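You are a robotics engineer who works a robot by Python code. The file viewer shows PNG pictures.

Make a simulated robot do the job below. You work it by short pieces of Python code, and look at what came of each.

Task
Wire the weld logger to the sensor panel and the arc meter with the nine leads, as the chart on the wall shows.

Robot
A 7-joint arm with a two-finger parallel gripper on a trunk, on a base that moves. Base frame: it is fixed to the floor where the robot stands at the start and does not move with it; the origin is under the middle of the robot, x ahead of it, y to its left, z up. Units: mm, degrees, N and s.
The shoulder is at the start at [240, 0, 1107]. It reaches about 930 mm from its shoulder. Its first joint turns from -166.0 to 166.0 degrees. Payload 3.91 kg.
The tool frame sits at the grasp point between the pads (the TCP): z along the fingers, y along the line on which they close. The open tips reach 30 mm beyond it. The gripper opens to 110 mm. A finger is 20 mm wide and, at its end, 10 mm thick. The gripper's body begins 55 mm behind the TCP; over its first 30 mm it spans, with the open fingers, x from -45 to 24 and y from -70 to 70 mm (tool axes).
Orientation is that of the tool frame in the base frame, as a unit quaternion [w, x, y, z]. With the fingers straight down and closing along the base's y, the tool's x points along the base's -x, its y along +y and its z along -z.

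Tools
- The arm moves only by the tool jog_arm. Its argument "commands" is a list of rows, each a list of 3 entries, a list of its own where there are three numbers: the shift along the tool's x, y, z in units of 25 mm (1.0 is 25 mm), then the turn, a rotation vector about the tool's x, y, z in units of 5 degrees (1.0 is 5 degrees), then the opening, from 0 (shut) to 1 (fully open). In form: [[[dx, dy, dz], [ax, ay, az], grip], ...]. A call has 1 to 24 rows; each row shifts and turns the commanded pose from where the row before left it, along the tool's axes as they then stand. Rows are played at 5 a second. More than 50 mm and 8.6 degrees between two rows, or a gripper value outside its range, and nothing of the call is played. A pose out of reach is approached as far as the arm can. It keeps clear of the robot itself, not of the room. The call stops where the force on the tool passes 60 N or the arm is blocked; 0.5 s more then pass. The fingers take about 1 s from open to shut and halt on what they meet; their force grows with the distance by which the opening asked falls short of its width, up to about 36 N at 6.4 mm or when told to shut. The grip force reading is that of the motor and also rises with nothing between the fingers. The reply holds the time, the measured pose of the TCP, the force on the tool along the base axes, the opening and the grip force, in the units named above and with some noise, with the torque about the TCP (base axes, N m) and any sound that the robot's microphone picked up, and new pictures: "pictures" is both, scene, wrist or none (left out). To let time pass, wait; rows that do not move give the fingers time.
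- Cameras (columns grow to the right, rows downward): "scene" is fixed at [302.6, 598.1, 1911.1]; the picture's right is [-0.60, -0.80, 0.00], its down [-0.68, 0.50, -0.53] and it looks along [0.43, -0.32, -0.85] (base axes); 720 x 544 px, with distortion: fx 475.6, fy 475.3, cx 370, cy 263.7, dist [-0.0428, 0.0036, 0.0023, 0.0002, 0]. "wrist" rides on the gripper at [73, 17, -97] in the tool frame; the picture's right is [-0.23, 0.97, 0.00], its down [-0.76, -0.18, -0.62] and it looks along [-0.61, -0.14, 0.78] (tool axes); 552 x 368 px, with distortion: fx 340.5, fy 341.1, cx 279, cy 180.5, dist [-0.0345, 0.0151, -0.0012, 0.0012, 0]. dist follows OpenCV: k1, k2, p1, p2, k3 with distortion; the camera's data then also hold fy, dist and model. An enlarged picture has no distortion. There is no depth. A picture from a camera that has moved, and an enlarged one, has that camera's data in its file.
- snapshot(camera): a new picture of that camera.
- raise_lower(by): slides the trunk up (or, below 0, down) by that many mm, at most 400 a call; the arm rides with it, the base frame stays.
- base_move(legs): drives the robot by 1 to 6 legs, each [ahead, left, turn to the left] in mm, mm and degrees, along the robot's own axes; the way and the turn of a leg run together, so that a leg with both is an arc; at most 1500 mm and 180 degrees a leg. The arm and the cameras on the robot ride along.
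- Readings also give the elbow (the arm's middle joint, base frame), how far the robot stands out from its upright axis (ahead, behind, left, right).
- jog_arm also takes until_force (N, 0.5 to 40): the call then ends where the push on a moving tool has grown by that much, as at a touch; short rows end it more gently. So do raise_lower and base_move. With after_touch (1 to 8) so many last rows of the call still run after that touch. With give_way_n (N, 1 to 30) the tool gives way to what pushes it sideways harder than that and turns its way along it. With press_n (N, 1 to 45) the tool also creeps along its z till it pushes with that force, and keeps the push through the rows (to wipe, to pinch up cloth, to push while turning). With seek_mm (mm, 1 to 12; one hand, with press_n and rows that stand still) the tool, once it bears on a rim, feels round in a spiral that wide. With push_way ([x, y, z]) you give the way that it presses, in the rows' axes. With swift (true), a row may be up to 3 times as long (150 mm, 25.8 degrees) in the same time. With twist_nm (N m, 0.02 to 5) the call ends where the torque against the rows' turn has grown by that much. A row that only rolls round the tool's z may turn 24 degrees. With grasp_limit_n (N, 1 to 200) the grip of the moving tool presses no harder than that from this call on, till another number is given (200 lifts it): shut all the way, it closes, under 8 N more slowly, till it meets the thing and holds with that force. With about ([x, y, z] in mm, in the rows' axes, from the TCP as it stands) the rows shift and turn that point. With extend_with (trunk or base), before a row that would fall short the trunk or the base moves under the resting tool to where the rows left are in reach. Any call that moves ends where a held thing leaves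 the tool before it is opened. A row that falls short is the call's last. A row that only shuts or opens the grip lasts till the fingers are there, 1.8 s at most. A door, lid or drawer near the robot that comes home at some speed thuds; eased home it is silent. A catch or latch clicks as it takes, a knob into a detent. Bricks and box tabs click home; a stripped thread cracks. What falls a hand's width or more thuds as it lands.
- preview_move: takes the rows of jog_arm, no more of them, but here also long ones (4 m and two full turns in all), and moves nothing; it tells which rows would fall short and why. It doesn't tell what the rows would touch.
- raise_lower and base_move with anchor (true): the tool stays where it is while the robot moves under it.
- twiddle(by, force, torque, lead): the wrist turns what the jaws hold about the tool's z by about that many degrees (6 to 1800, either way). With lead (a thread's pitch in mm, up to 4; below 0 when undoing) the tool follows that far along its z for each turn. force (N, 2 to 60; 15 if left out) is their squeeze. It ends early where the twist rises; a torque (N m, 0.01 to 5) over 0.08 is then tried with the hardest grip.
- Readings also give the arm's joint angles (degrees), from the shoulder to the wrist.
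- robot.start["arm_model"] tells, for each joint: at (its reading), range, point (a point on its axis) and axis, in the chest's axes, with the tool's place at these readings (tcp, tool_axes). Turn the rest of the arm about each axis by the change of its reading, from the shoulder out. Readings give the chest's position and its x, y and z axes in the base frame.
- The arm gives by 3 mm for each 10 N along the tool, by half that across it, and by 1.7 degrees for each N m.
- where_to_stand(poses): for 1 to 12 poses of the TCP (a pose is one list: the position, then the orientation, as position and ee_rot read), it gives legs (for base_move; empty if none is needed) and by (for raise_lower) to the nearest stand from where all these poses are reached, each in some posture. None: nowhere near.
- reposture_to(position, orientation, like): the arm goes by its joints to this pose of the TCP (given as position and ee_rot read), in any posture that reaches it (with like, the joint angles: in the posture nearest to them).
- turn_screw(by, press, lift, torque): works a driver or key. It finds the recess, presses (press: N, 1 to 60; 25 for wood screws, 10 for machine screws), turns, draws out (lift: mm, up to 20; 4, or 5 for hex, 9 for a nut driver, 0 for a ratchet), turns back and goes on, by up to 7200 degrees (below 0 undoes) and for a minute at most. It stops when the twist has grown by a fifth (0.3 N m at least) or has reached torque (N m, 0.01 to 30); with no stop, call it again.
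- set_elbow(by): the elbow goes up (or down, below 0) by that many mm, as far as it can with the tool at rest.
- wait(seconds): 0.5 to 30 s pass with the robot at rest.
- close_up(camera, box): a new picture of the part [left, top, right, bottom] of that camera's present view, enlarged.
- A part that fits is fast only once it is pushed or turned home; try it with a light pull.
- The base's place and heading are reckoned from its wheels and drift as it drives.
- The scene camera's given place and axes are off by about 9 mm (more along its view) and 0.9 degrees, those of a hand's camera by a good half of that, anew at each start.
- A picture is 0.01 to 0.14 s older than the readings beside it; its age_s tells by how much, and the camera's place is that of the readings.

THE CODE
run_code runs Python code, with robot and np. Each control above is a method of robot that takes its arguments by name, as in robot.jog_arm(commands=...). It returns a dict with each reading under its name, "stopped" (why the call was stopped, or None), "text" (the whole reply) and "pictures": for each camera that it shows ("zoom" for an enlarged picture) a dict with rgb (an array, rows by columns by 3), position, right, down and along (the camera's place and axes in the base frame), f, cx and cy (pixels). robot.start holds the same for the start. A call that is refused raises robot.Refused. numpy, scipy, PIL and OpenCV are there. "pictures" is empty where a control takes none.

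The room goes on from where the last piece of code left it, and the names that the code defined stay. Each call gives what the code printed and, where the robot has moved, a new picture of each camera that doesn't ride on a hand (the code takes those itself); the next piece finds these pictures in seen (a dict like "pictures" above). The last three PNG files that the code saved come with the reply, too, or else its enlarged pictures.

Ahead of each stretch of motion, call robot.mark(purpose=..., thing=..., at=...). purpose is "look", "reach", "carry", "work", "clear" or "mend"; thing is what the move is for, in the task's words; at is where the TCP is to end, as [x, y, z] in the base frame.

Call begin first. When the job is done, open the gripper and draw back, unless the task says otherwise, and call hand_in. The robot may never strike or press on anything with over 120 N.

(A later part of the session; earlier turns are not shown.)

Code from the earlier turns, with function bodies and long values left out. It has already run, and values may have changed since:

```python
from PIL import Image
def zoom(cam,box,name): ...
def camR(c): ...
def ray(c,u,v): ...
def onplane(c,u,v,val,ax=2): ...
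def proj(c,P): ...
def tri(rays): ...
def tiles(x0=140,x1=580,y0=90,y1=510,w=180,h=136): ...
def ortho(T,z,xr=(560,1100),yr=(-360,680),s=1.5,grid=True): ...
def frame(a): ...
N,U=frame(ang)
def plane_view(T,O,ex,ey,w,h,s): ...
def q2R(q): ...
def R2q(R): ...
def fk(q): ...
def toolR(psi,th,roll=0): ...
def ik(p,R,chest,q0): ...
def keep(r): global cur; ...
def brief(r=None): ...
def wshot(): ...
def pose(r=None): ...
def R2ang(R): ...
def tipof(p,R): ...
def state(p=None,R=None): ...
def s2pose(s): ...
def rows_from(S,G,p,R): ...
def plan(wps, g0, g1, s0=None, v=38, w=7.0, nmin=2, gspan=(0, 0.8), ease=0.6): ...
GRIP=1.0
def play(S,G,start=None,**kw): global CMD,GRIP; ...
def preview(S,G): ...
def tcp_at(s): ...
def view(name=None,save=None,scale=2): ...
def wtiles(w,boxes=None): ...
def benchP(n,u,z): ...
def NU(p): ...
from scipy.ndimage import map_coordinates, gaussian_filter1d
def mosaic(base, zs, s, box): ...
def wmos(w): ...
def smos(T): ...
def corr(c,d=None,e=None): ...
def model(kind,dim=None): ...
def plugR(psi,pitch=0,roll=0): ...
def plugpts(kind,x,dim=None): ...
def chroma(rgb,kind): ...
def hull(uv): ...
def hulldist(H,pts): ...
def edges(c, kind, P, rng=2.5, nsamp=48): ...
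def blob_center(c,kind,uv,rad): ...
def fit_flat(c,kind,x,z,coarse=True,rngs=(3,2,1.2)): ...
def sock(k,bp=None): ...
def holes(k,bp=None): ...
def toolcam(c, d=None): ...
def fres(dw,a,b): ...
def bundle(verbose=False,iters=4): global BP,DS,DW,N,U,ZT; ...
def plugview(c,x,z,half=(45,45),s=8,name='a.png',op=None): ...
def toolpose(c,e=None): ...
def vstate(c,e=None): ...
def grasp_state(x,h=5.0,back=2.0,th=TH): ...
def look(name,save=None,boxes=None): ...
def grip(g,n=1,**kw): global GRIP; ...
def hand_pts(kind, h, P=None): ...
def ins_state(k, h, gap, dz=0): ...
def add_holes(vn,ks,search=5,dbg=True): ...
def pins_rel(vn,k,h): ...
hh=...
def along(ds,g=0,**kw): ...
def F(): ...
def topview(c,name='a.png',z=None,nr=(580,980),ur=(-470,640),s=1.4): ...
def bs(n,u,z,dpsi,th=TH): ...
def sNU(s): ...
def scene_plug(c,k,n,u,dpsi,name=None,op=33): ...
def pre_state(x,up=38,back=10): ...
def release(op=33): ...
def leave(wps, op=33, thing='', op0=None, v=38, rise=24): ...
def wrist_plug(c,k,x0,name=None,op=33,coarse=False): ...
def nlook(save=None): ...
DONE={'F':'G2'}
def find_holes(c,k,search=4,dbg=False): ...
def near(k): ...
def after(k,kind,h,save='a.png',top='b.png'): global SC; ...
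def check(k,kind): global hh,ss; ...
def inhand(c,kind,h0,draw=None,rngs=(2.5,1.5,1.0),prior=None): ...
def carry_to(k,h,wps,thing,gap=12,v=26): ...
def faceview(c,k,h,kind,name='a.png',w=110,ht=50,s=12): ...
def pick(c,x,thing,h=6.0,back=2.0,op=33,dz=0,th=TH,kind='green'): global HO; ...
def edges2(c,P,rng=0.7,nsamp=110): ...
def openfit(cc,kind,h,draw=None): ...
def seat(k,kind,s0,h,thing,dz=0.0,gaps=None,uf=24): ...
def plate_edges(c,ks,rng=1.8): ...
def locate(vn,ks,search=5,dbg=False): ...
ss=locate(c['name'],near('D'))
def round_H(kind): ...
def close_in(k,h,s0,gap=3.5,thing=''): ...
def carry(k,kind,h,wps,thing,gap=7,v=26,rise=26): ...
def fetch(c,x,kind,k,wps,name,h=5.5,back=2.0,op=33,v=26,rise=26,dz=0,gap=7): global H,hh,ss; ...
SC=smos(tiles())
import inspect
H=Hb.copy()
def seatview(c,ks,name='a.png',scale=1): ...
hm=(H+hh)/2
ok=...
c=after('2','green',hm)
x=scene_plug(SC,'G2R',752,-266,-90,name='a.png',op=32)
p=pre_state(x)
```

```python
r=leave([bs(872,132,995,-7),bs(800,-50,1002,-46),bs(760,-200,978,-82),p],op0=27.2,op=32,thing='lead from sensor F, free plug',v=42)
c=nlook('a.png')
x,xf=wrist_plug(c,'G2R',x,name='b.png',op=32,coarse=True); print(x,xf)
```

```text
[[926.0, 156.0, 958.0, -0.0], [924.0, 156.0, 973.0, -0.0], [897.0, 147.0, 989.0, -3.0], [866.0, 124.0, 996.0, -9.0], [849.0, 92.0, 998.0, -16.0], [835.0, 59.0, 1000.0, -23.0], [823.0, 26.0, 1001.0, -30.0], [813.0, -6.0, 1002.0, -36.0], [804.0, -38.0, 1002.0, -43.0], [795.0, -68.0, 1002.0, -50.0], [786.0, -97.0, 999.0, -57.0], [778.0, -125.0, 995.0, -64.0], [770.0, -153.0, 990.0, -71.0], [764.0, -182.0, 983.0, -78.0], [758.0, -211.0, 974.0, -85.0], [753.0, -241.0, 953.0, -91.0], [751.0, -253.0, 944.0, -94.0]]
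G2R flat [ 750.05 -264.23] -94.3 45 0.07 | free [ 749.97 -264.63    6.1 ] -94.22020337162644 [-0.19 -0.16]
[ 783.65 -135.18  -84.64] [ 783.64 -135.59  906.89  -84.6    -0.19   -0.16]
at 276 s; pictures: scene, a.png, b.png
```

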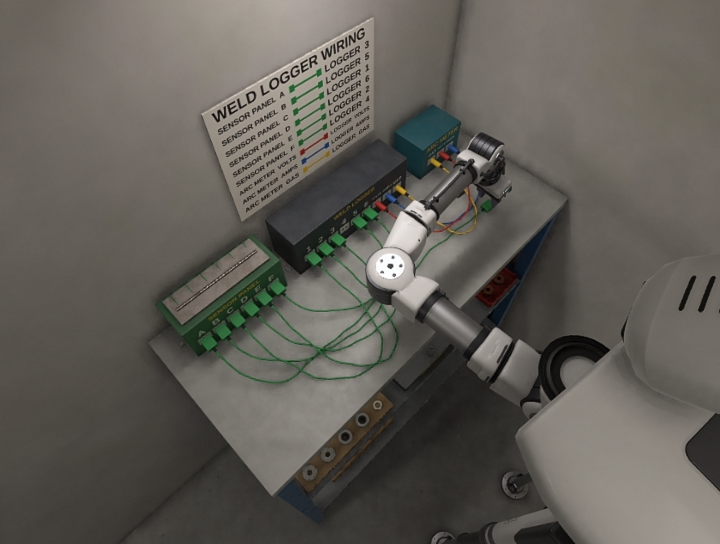

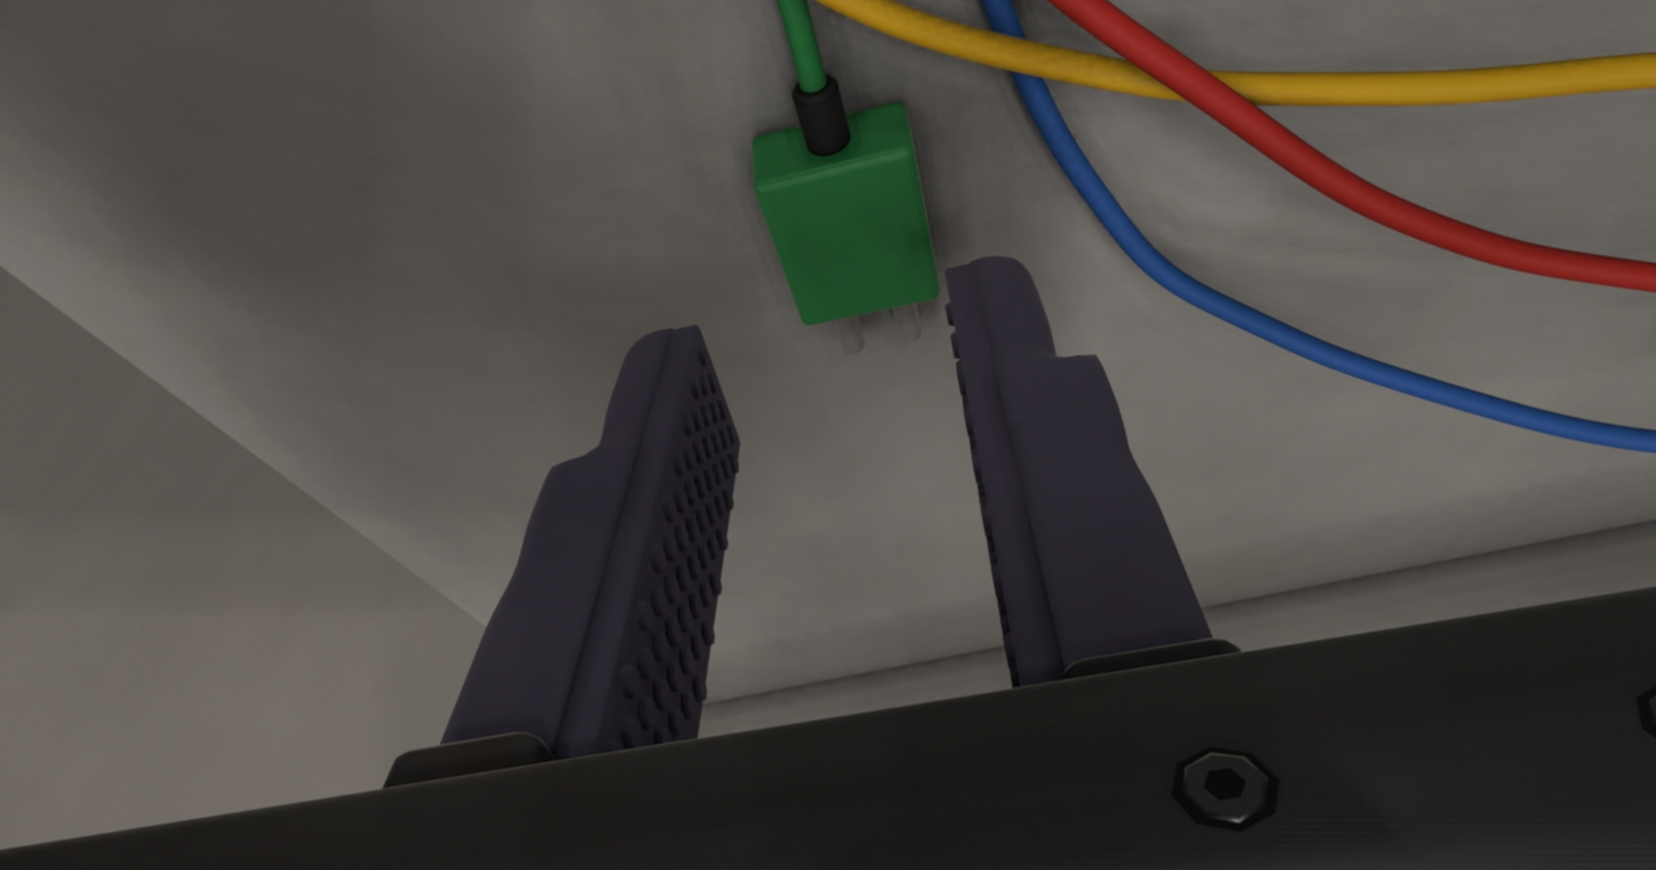

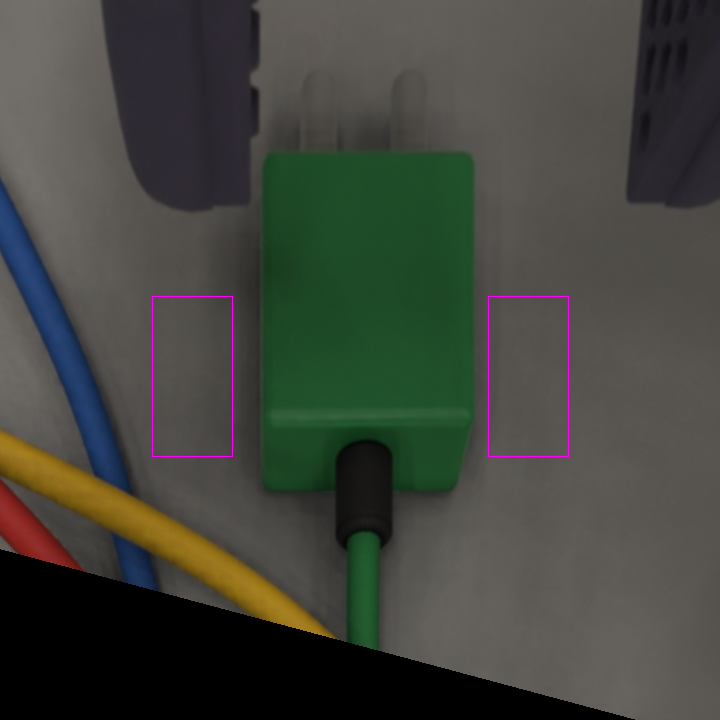

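```python
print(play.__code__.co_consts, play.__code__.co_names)
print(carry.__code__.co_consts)
W4=[bs(702,-256,923,-96),bs(664,-234,950,-95),bs(692,-160,1008,-75),bs(775,-50,1032,-42),bs(840,55,1008,-8),bs(868,77,972,0)]
g=grasp_state(x,h=5.5); g1=g.copy(); g1[2]+=12
S,G=plan([g1]+W4+[bs(893,78,950,0)],0,0,s0=g,v=36)
print(len(S)); print(np.round([sNU(s)[:4] for s in S]).tolist())
print(preview(np.vstack([[g],S])[:24],[0.3]*min(24,len(S)+1)))
```

```text
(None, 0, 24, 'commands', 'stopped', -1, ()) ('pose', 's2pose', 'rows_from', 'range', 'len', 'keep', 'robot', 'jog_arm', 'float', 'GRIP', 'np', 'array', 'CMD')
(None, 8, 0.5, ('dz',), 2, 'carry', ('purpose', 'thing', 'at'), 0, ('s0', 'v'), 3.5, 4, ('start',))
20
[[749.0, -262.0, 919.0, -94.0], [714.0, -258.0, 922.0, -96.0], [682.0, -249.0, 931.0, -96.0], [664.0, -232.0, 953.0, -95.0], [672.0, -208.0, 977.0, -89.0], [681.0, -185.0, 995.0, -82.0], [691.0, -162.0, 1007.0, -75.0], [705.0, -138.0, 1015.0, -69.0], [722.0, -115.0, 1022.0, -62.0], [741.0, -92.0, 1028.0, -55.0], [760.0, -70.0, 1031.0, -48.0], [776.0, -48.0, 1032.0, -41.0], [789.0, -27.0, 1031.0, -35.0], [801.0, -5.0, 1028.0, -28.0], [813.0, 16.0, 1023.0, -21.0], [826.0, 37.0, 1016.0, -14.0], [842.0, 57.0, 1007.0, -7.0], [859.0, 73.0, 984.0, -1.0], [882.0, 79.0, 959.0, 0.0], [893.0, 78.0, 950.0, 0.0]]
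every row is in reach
at 276 s; pictures: scene
```

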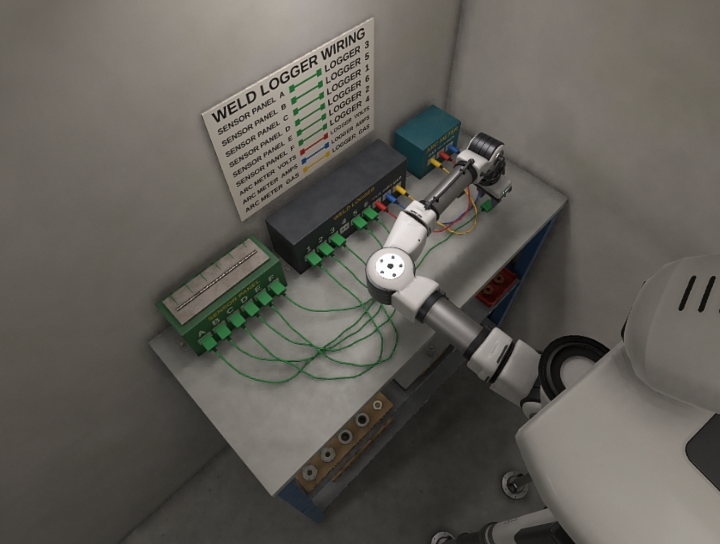

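```python
c=fetch(c,x,'green','4',W4,'lead from sensor F to logger 4',h=5.5,op=32,v=35,rise=12,gap=11)
SC=smos(tiles()); topview(SC,'b.png')
```

```text
down [ 0.21 -0.54  0.1 ] None
opening 24.2 [-0.2   0.03  0.3 ]
in hand [ 1.97  0.27  1.76  1.11 -0.43] sd [0.37 0.11 0.34 0.17 0.42] n 70 res 0.16
[[749.0, -262.0, 919.0, -94.0], [715.0, -258.0, 921.0, -96.0], [683.0, -250.0, 930.0, -96.0], [664.0, -233.0, 951.0, -95.0], [671.0, -210.0, 975.0, -90.0], [681.0, -186.0, 994.0, -83.0], [691.0, -163.0, 1007.0, -76.0], [704.0, -139.0, 1015.0, -69.0], [721.0, -115.0, 1022.0, -62.0], [741.0, -93.0, 1027.0, -55.0], [760.0, -70.0, 1031.0, -48.0], [776.0, -48.0, 1032.0, -41.0], [790.0, -26.0, 1031.0, -35.0], [801.0, -5.0, 1028.0, -28.0], [813.0, 16.0, 1023.0, -21.0], [826.0, 37.0, 1016.0, -14.0], [842.0, 58.0, 1006.0, -7.0], [860.0, 73.0, 983.0, -1.0], [882.0, 79.0, 958.0, 0.0], [893.0, 78.0, 949.0, 0.0], [897.0, 78.0, 949.0, 0.0], [901.0, 78.0, 949.0, 0.0]]
{'t': 283.1, 'stopped': None, 'position': [868.5, 226.6, 978.0], 'contact_force': [-0.1, -0.4, -0.6], 'torque': [-0.01, -0.03, 0.01], 'opening': 24.1, 'grasp_force': 35.9, 'joint angles': [-55.0, 98.5, 87.6, 105.4, -81.4, -80.1, -61.2], 'elbow': [543.1, 473.9, 1166.0]}
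in hand [2.06 0.22 1.71 0.57 0.07] sd [0.36 0.11 0.33 0.2  0.43] n 70 res 0.24
located [ 0.05 -0.3   1.25  0.02  0.02  0.05  0.11] holes 1 edge pts 122 med 0.014
pins [-9.64 -0.27  0.94] [902.22  77.69 949.78  -0.51  20.01   0.19]
at 283 s; pictures: scene, a.png, b.png
```

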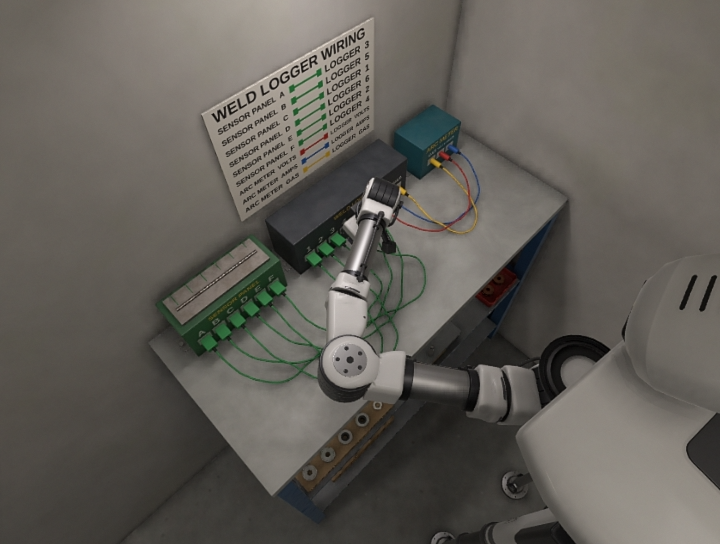

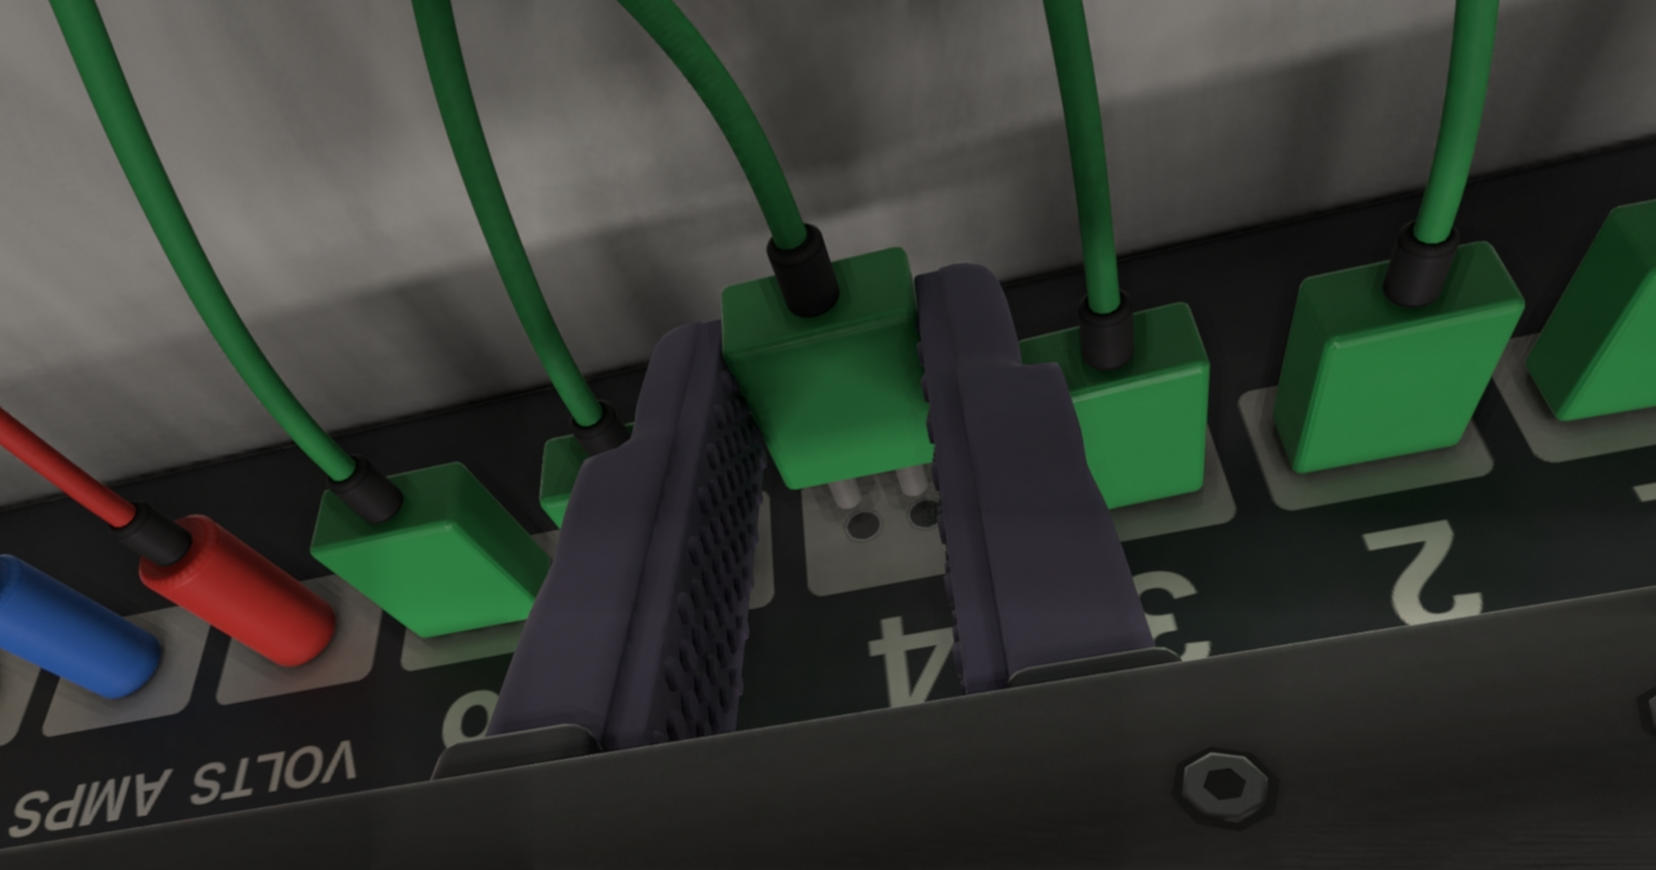

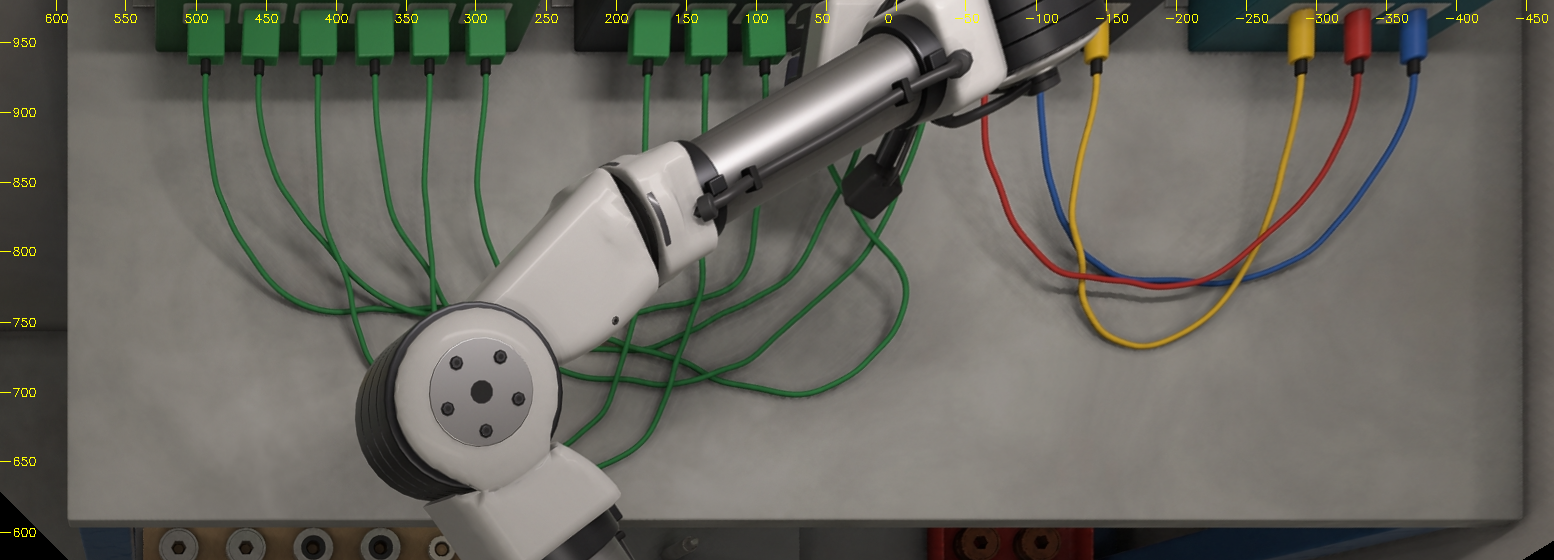

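```python
hm=(H+hh)/2
ok=seat('4','green',ss,hm,'lead from sensor F, plug into logger 4',gaps=[8,5.5,3,0.5,-2,-5,-8,-11,-13.5,-15.5,-17.5,-19.5]); print(ok); c=after('4','green',hm)
seatview(c,['1','2','3','4','5','6','LV'],'a.png'); brief()
```

```text
push [-18.55   4.26   1.3 ] moved 20.7 None | heard: snap
pull [ 6.1  -1.13  0.5 ] moved 1.0 
True
in hand [1.83 0.29 1.85 0.6  0.04] sd [0.35 0.1  0.32 0.19 0.41] n 70 res 0.16
located [-0.81  0.79  0.86 -0.01 -0.02 -0.01  0.11] holes 0 edge pts 75 med 0.018
pin tips past the face [13.53  0.27  0.54]
{'t': 286.7, 'stopped': None, 'position': [889.9, 230.3, 975.9], 'contact_force': [6.2, -0.1, 0.5], 'torque': [0.01, -0.19, -0.06], 'opening': 24.1, 'grasp_force': 35.8, 'joint angles': [-53.2, 97.8, 88.2, 101.2, -80.6, -79.3, -59.5], 'elbow': [551.3, 462.7, 1163.1]}
at 287 s; pictures: scene, b.png, a.png
```

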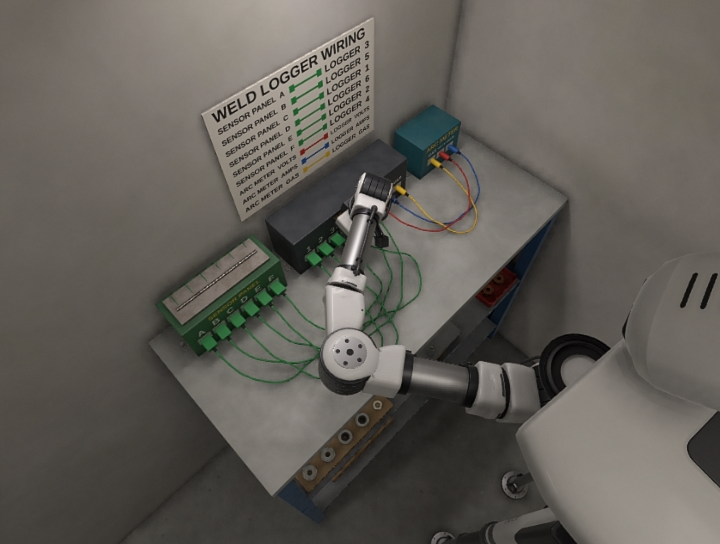

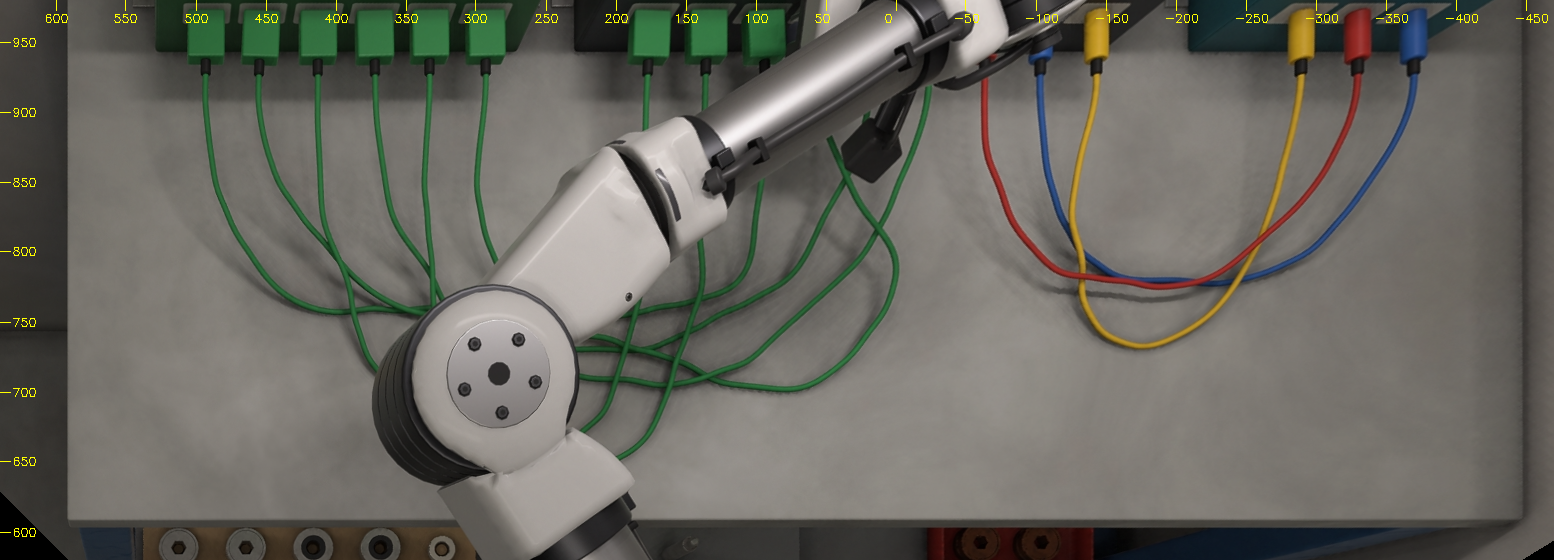

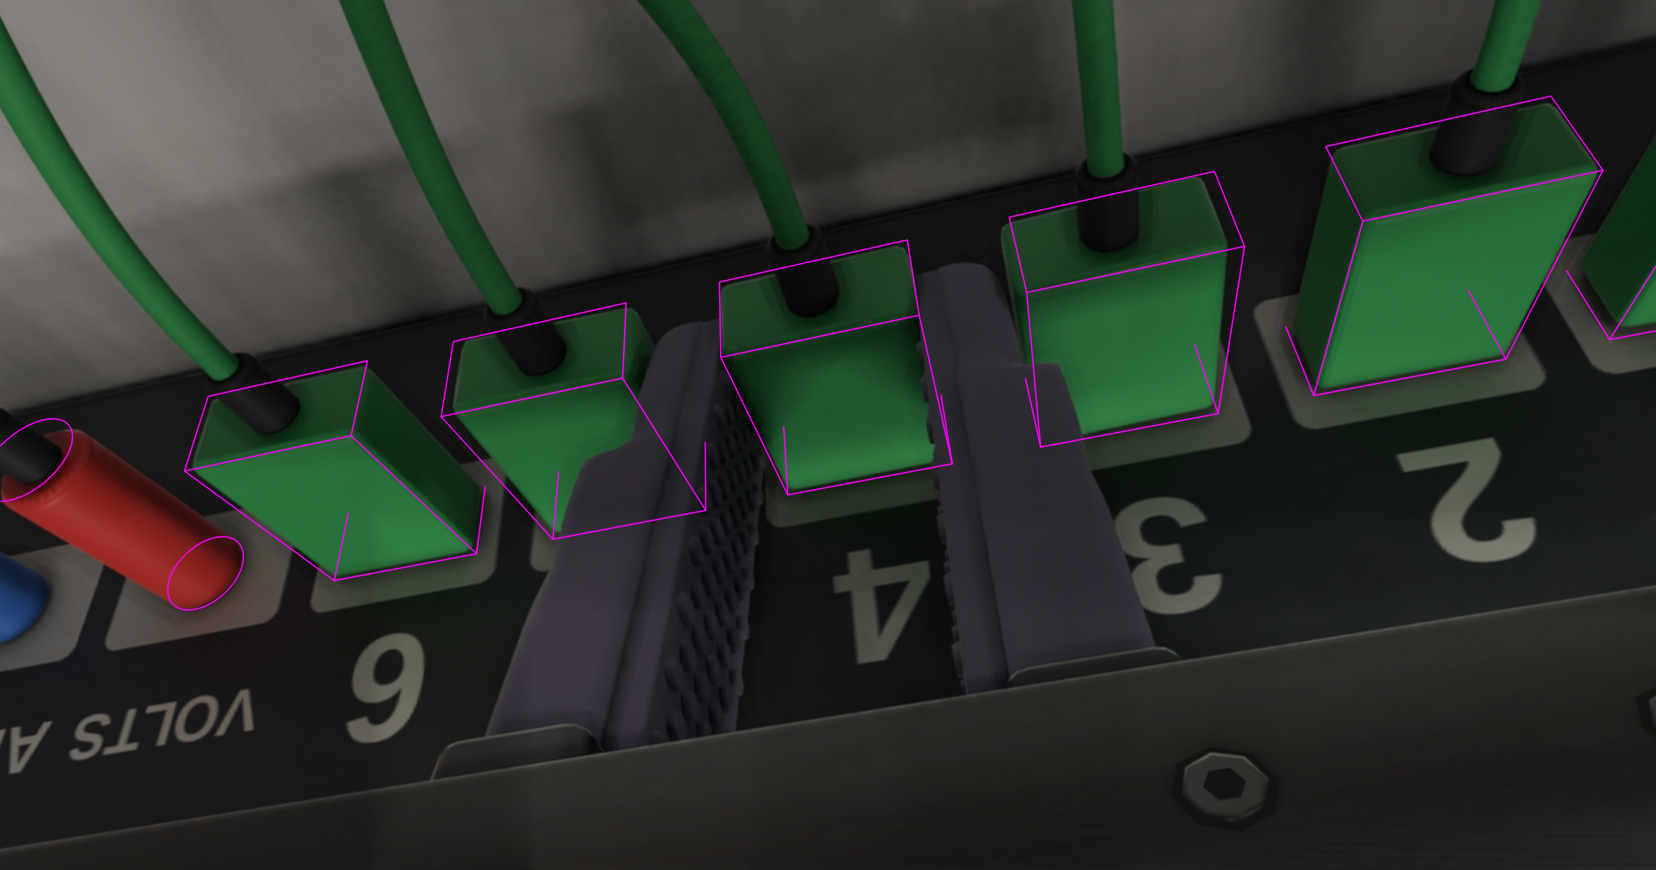

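```python
DONE['4']='G2'
s0=state()
s1=s0.copy(); s1[2]+=9; s1[:3]-=N*1
s2=s0.copy(); s2[2]+=25; s2[:3]-=N*3
end=bs(680,78,1085,0)
S,G=plan([bs(880,78,1003,0),bs(780,78,1055,0),end],0.3,1.0,s0=s2,v=40,gspan=(0.3,0.95))
S=np.vstack([[s1],[s2],S])
pv=preview(S,[0.3]*len(S)); print(pv, np.round([sNU(s)[:4] for s in S]).tolist(), np.round(G,2))
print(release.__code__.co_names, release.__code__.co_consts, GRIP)
```

```text
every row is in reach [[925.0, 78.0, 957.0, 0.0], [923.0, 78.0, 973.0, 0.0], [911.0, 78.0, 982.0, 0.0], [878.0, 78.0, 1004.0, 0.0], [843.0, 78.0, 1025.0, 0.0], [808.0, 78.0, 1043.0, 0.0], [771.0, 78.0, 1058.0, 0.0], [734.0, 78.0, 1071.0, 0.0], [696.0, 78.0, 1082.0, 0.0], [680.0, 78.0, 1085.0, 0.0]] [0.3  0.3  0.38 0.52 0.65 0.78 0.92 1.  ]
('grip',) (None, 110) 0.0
at 287 s; pictures: scene
```

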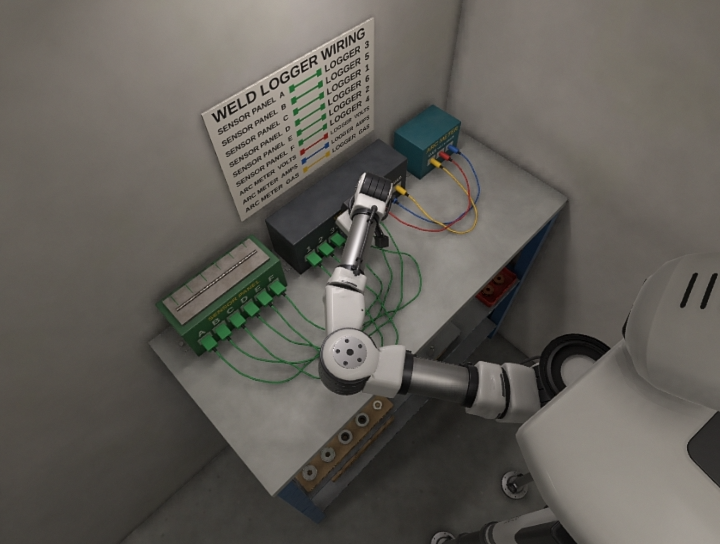

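```python
robot.mark(purpose='clear',thing='wired logger, last plug',at=tcp_at(end))
release(27.6)
g0=27.6/110
Gs=np.r_[g0,g0,g0+(np.array(G)-0.3)/0.7*(1-g0)]
r=play(S,np.clip(Gs,0,1)); brief()
SC=smos(tiles()); topview(SC,'b.png')
c=nlook('a.png')
```

```text
{'t': 290.5, 'stopped': None, 'position': [645.6, 187.6, 1115.7], 'contact_force': [-0.1, -0.1, 0.1], 'torque': [0.01, 0.01, 0.0], 'opening': 109.9, 'grasp_force': 0.1, 'joint angles': [-71.3, 108.9, 57.8, 136.5, -106.8, -93.6, -80.8], 'elbow': [446.9, 506.8, 1246.3]}
at 291 s; pictures: scene, b.png, a.png
```

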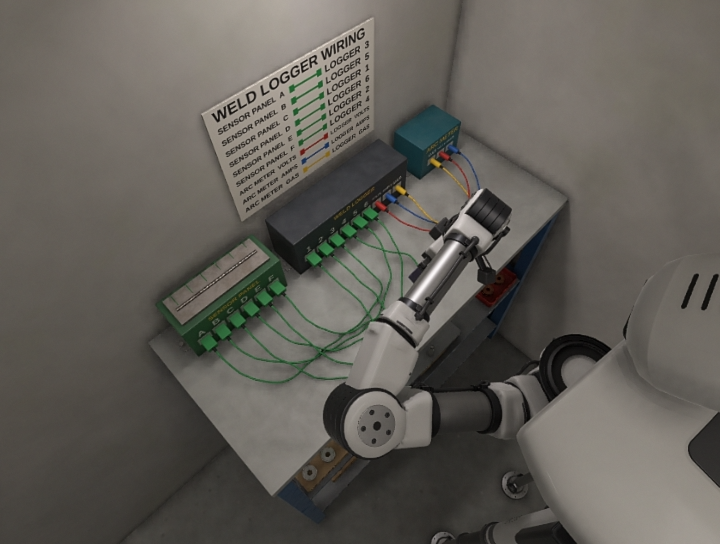

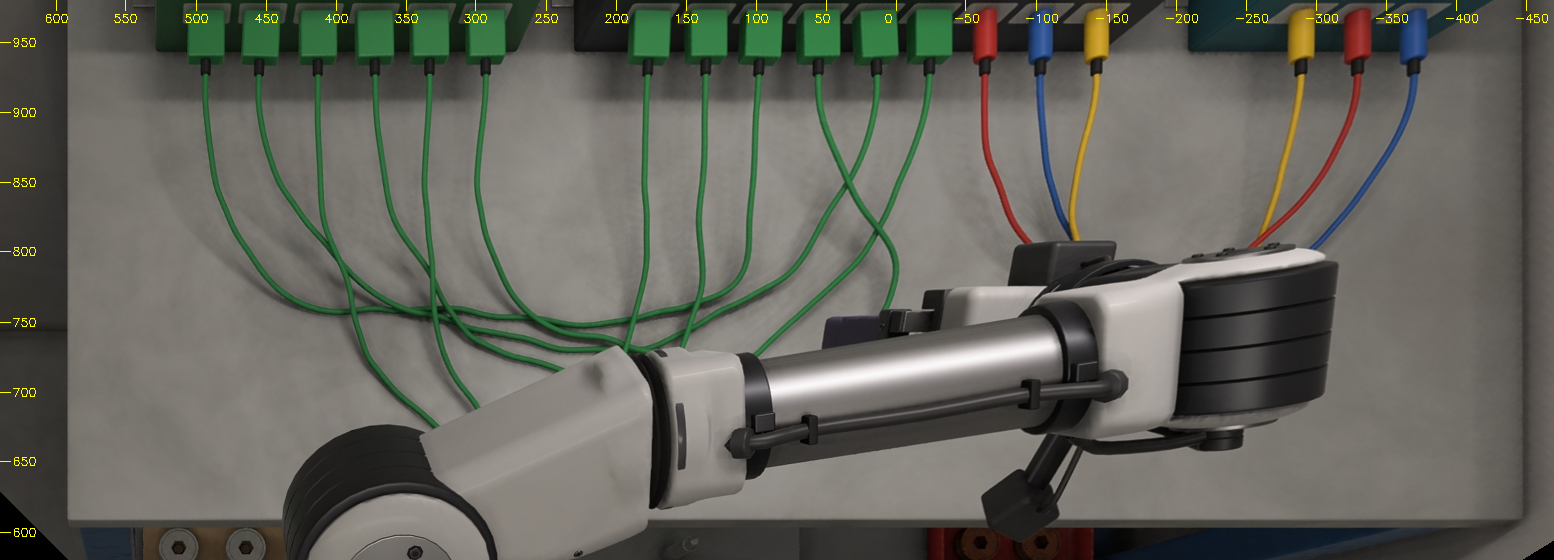

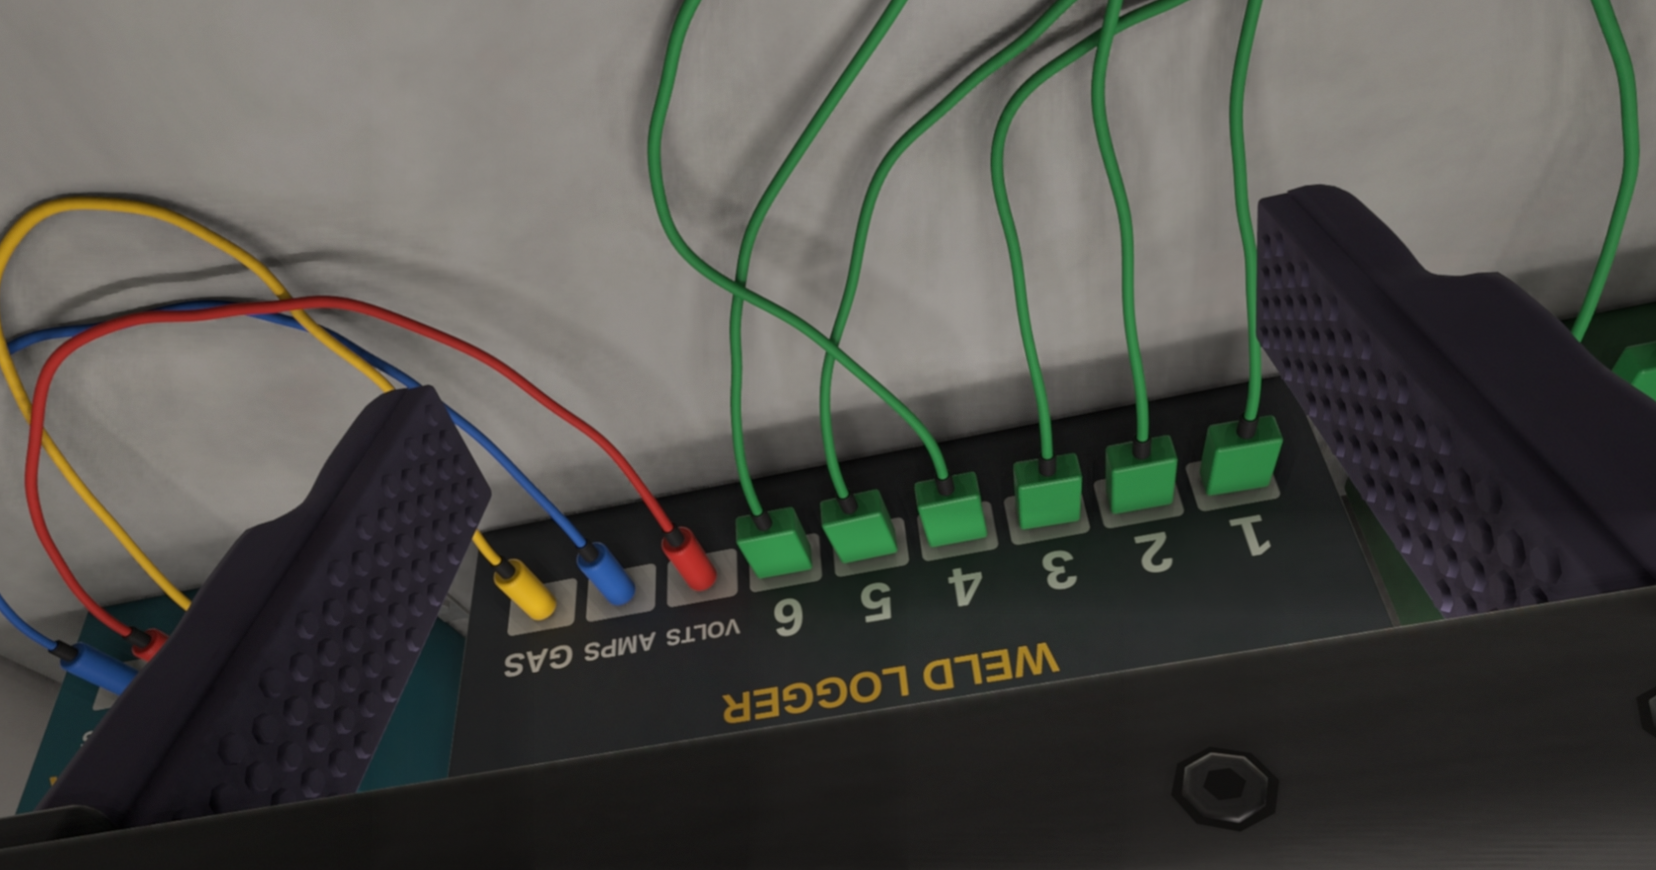

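```python
def cu(cam,box):
    return robot.close_up(camera=cam,box=box)['pictures']['zoom']
z=cu('scene',[195,10,395,230]); Image.fromarray(z['rgb'].astype(np.uint8)).resize((z['rgb'].shape[1]*3//2,z['rgb'].shape[0]*3//2)).save('a.png')
# rectified views in the plane of the plugs' top faces
def rowview(cam,u0,u1,zt,s=5):
    O=benchP(975,u0,zt)
    return plane_view(cam,O,-U,-N,u0-u1,100,s)
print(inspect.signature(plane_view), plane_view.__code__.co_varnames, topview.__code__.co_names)
topview(SC,'b.png',z=957.1,nr=(885,965),ur=(-135,530),s=2.4)
topview(SC,'c.png',z=957.1,nr=(885,965),ur=(-20,215),s=6)
```

```text
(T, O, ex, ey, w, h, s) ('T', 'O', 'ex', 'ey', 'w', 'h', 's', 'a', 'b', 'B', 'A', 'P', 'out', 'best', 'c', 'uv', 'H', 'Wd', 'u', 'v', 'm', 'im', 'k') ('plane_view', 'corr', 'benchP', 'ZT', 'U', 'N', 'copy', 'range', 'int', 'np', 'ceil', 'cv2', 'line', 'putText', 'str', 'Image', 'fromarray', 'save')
at 291 s; pictures: a.png, b.png, c.png
```

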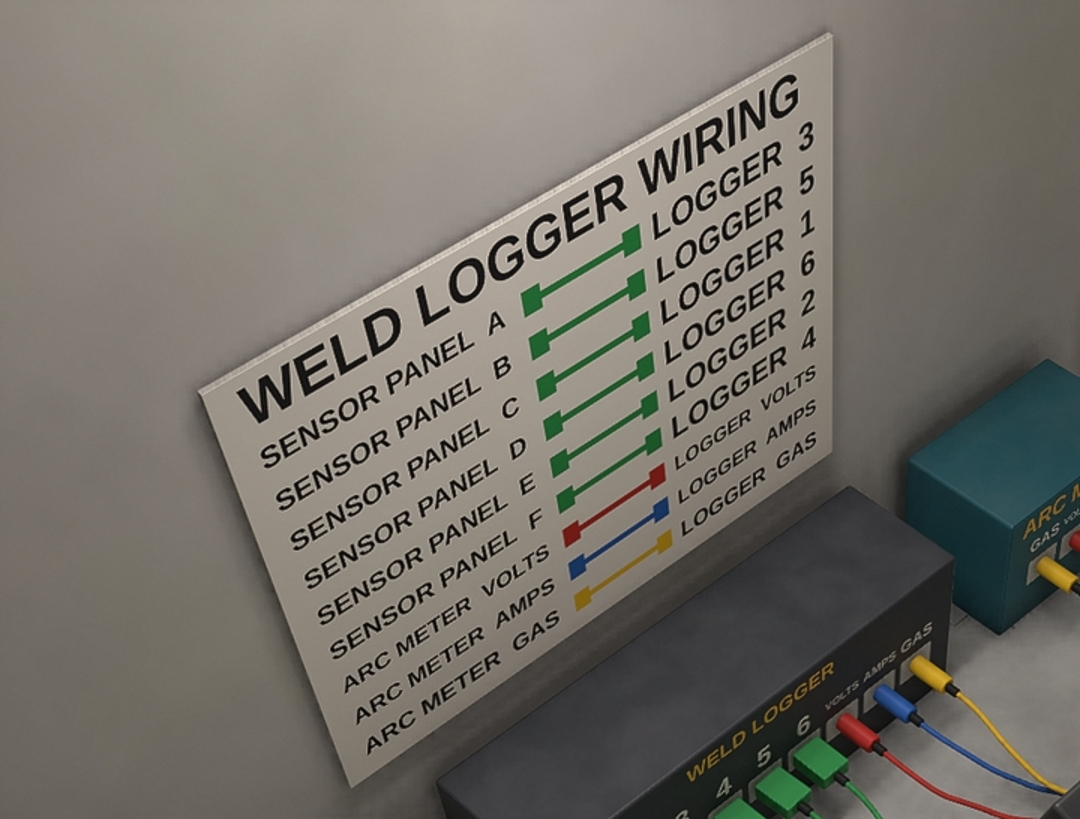

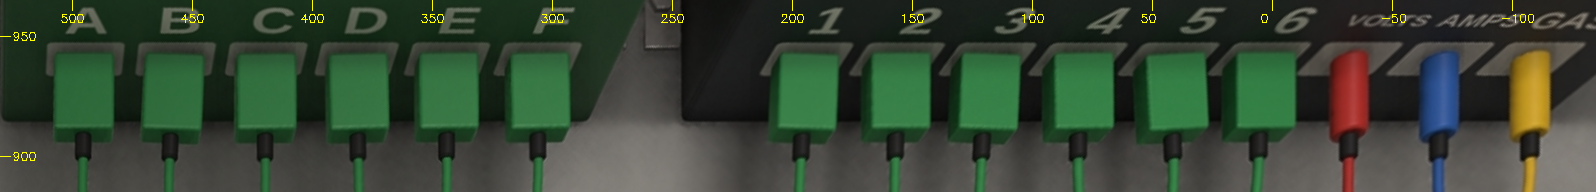

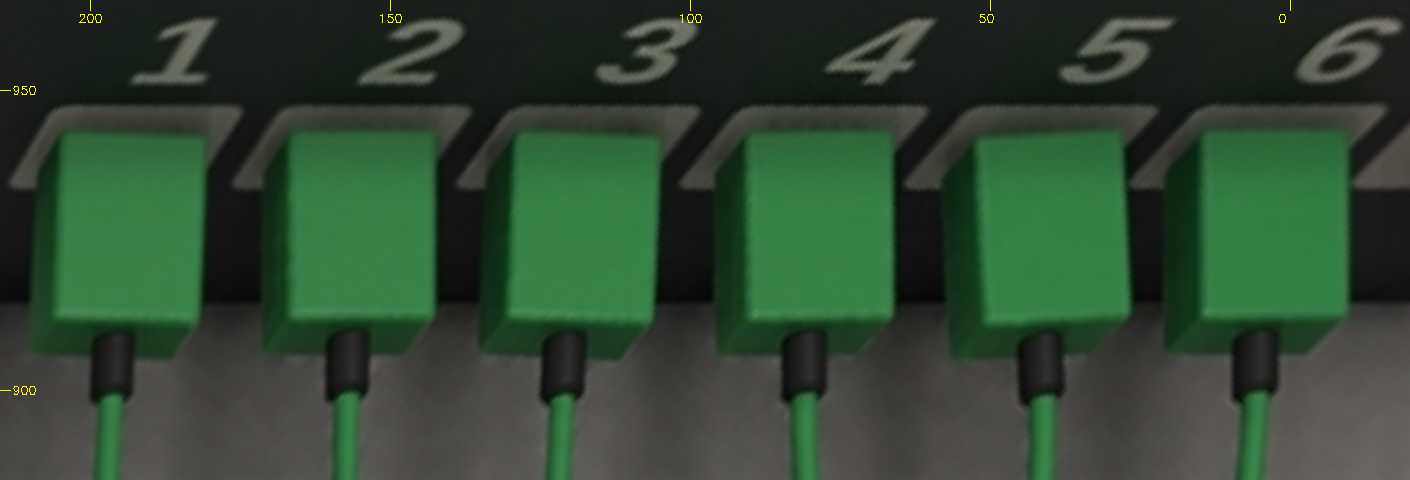

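```python
topview(SC,'a.png',z=957.1,nr=(885,965),ur=(280,520),s=6)
topview(SC,'b.png',z=950.6,nr=(885,965),ur=(-350,-15),s=4.5)
ccs=corr(SC)
def topface(k,s=10):
    u=NU(sock(k))[1]
    v=plane_view(ccs,benchP(952,u+20,957.1),-U,-N,40,50,s).astype(float)
    g=v[...,1]-0.5*(v[...,0]+v[...,2])
    out=[]
    for du in (-8,0,8):   # +: right in picture
        col=g[:,int((20+du-1.5)*s):int((20+du+1.5)*s)].mean(1)
        d=np.gradient(gaussian_filter1d(col,2)); i=np.argmax(d[4*s:14*s])+4*s
        a,b,c_=d[i-1:i+2]; i=i+0.5*(a-c_)/(a-2*b+c_)
        G_=v[:,int((20+du-1.5)*s):int((20+du+1.5)*s),1].mean(1)
        d2=np.gradient(gaussian_filter1d(G_,2)); j=np.argmin(d2[35*s:43*s])+35*s
        out+= [952-i/s, 952-j/s]
    return np.array(out).reshape(3,2)
for k in 'ABCDEF123456':
    o=topface(k); print(k,'front',np.round(o[:,0],2),'yaw',round(np.degrees((o[2,0]-o[0,0])/16),1),'back',np.round(o[[0,2],1],1))
```

```text
Traceback (most recent call last):
  File "code103", line 18, in <module>
    o=topface(k); print(k,'front',np.round(o[:,0],2),'yaw',round(np.degrees((o[2,0]-o[0,0])/16),1),'back',np.round(o[[0,2],1],1))
  File "code103", line 6, in topface
    v=plane_view(ccs,benchP(952,u+20,957.1),-U,-N,40,50,s).astype(float)
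      ~~~~~~~~~~^^^^^^^^^^^^^^^^^^^^^^^^^^^^^^^^^^^^^^^^^^
  File "code7", line 13, in plane_view
    uv=proj(c,P); H,Wd=c['rgb'].shape[:2]
  File "code4", line 15, in proj
    P=np.atleast_2d(np.array(P,float)); q=(P-np.array(c['position']))@camR(c)
                                                      ~^^^^^^^^^^^^
TypeError: string indices must be integers, not 'str'
at 291 s; pictures: a.png, b.png
```

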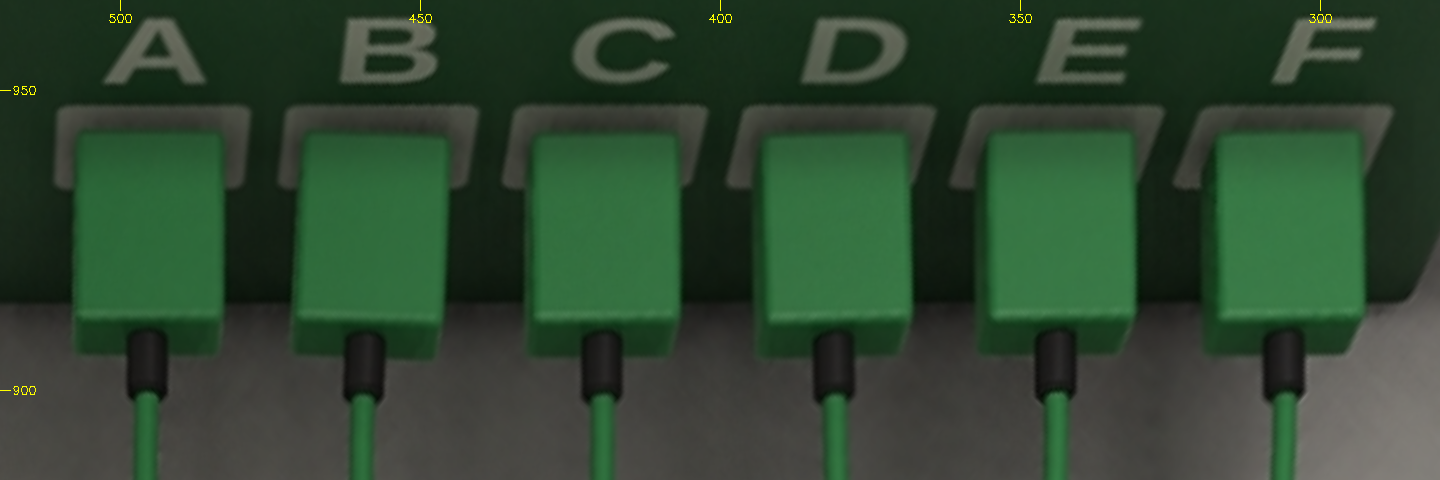

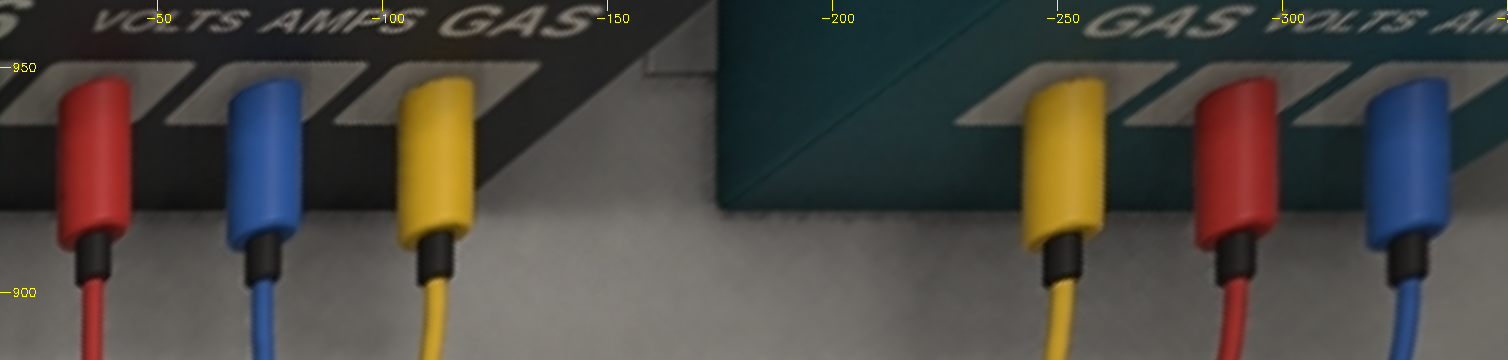

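```python
def topface(k,cam,s=10):
    u=NU(sock(k))[1]
    v=plane_view([cam],benchP(952,u+20,957.1),-U,-N,40,50,s).astype(float)
    if v[100:300,150:250].mean()<5: return None
    g=v[...,1]-0.5*(v[...,0]+v[...,2])
    out=[]
    for du in (-8,0,8):   # +: right in picture
        sl=slice(int((20+du-1.5)*s),int((20+du+1.5)*s))
        col=g[:,sl].mean(1)
        d=np.gradient(gaussian_filter1d(col,2)); i=np.argmax(d[6*s:14*s])+6*s
        a,b,c_=d[i-1:i+2]; i=i+0.5*(a-c_)/(a-2*b+c_)
        G_=v[:,sl,1].mean(1)
        d2=np.gradient(gaussian_filter1d(G_,2)); j=np.argmin(d2[35*s:43*s])+35*s
        out+= [952-i/s, 952-j/s]
    return np.array(out).reshape(3,2)
def report(ks):
    ccs=corr(SC)
    for k in ks:
        o=topface(k,ccs); print(k,'front',np.round(o[:,0],2),'mean',round(o[:,0].mean(),2),'yaw',round(np.degrees((o[2,0]-o[0,0])/16),1),'back',np.round(o[[0,2],1],1))
report('ABCDEF123456')
```

```text
A front [943.43 943.35 943.36] mean 943.38 yaw -0.2 back [912.  912.1]
B front [943.26 942.95 942.54] mean 942.92 yaw -2.6 back [911.9 911.4]
C front [942.97 943.04 943.1 ] mean 943.04 yaw 0.5 back [911.7 912.1]
D front [942.92 943.1  943.26] mean 943.09 yaw 1.2 back [911.6 912.2]
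E front [943.49 943.43 943.57] mean 943.5 yaw 0.3 back [912.1 912.5]
F front [943.29 943.35 943.51] mean 943.38 yaw 0.8 back [912.  912.6]
1 front [943.24 942.94 942.59] mean 942.93 yaw -2.3 back [911.9 911.4]
2 front [943.41 943.31 943.21] mean 943.31 yaw -0.7 back [912.  912.1]
3 front [943.18 942.89 942.5 ] mean 942.86 yaw -2.5 back [911.7 911.3]
4 front [943.24 943.29 943.34] mean 943.29 yaw 0.3 back [911.7 912.1]
5 front [942.49 942.97 943.37] mean 942.94 yaw 3.2 back [911. 912.]
6 front [943.4  943.46 943.46] mean 943.44 yaw 0.2 back [911.9 912.2]
at 291 s; pictures: none, as the robot has not moved
```

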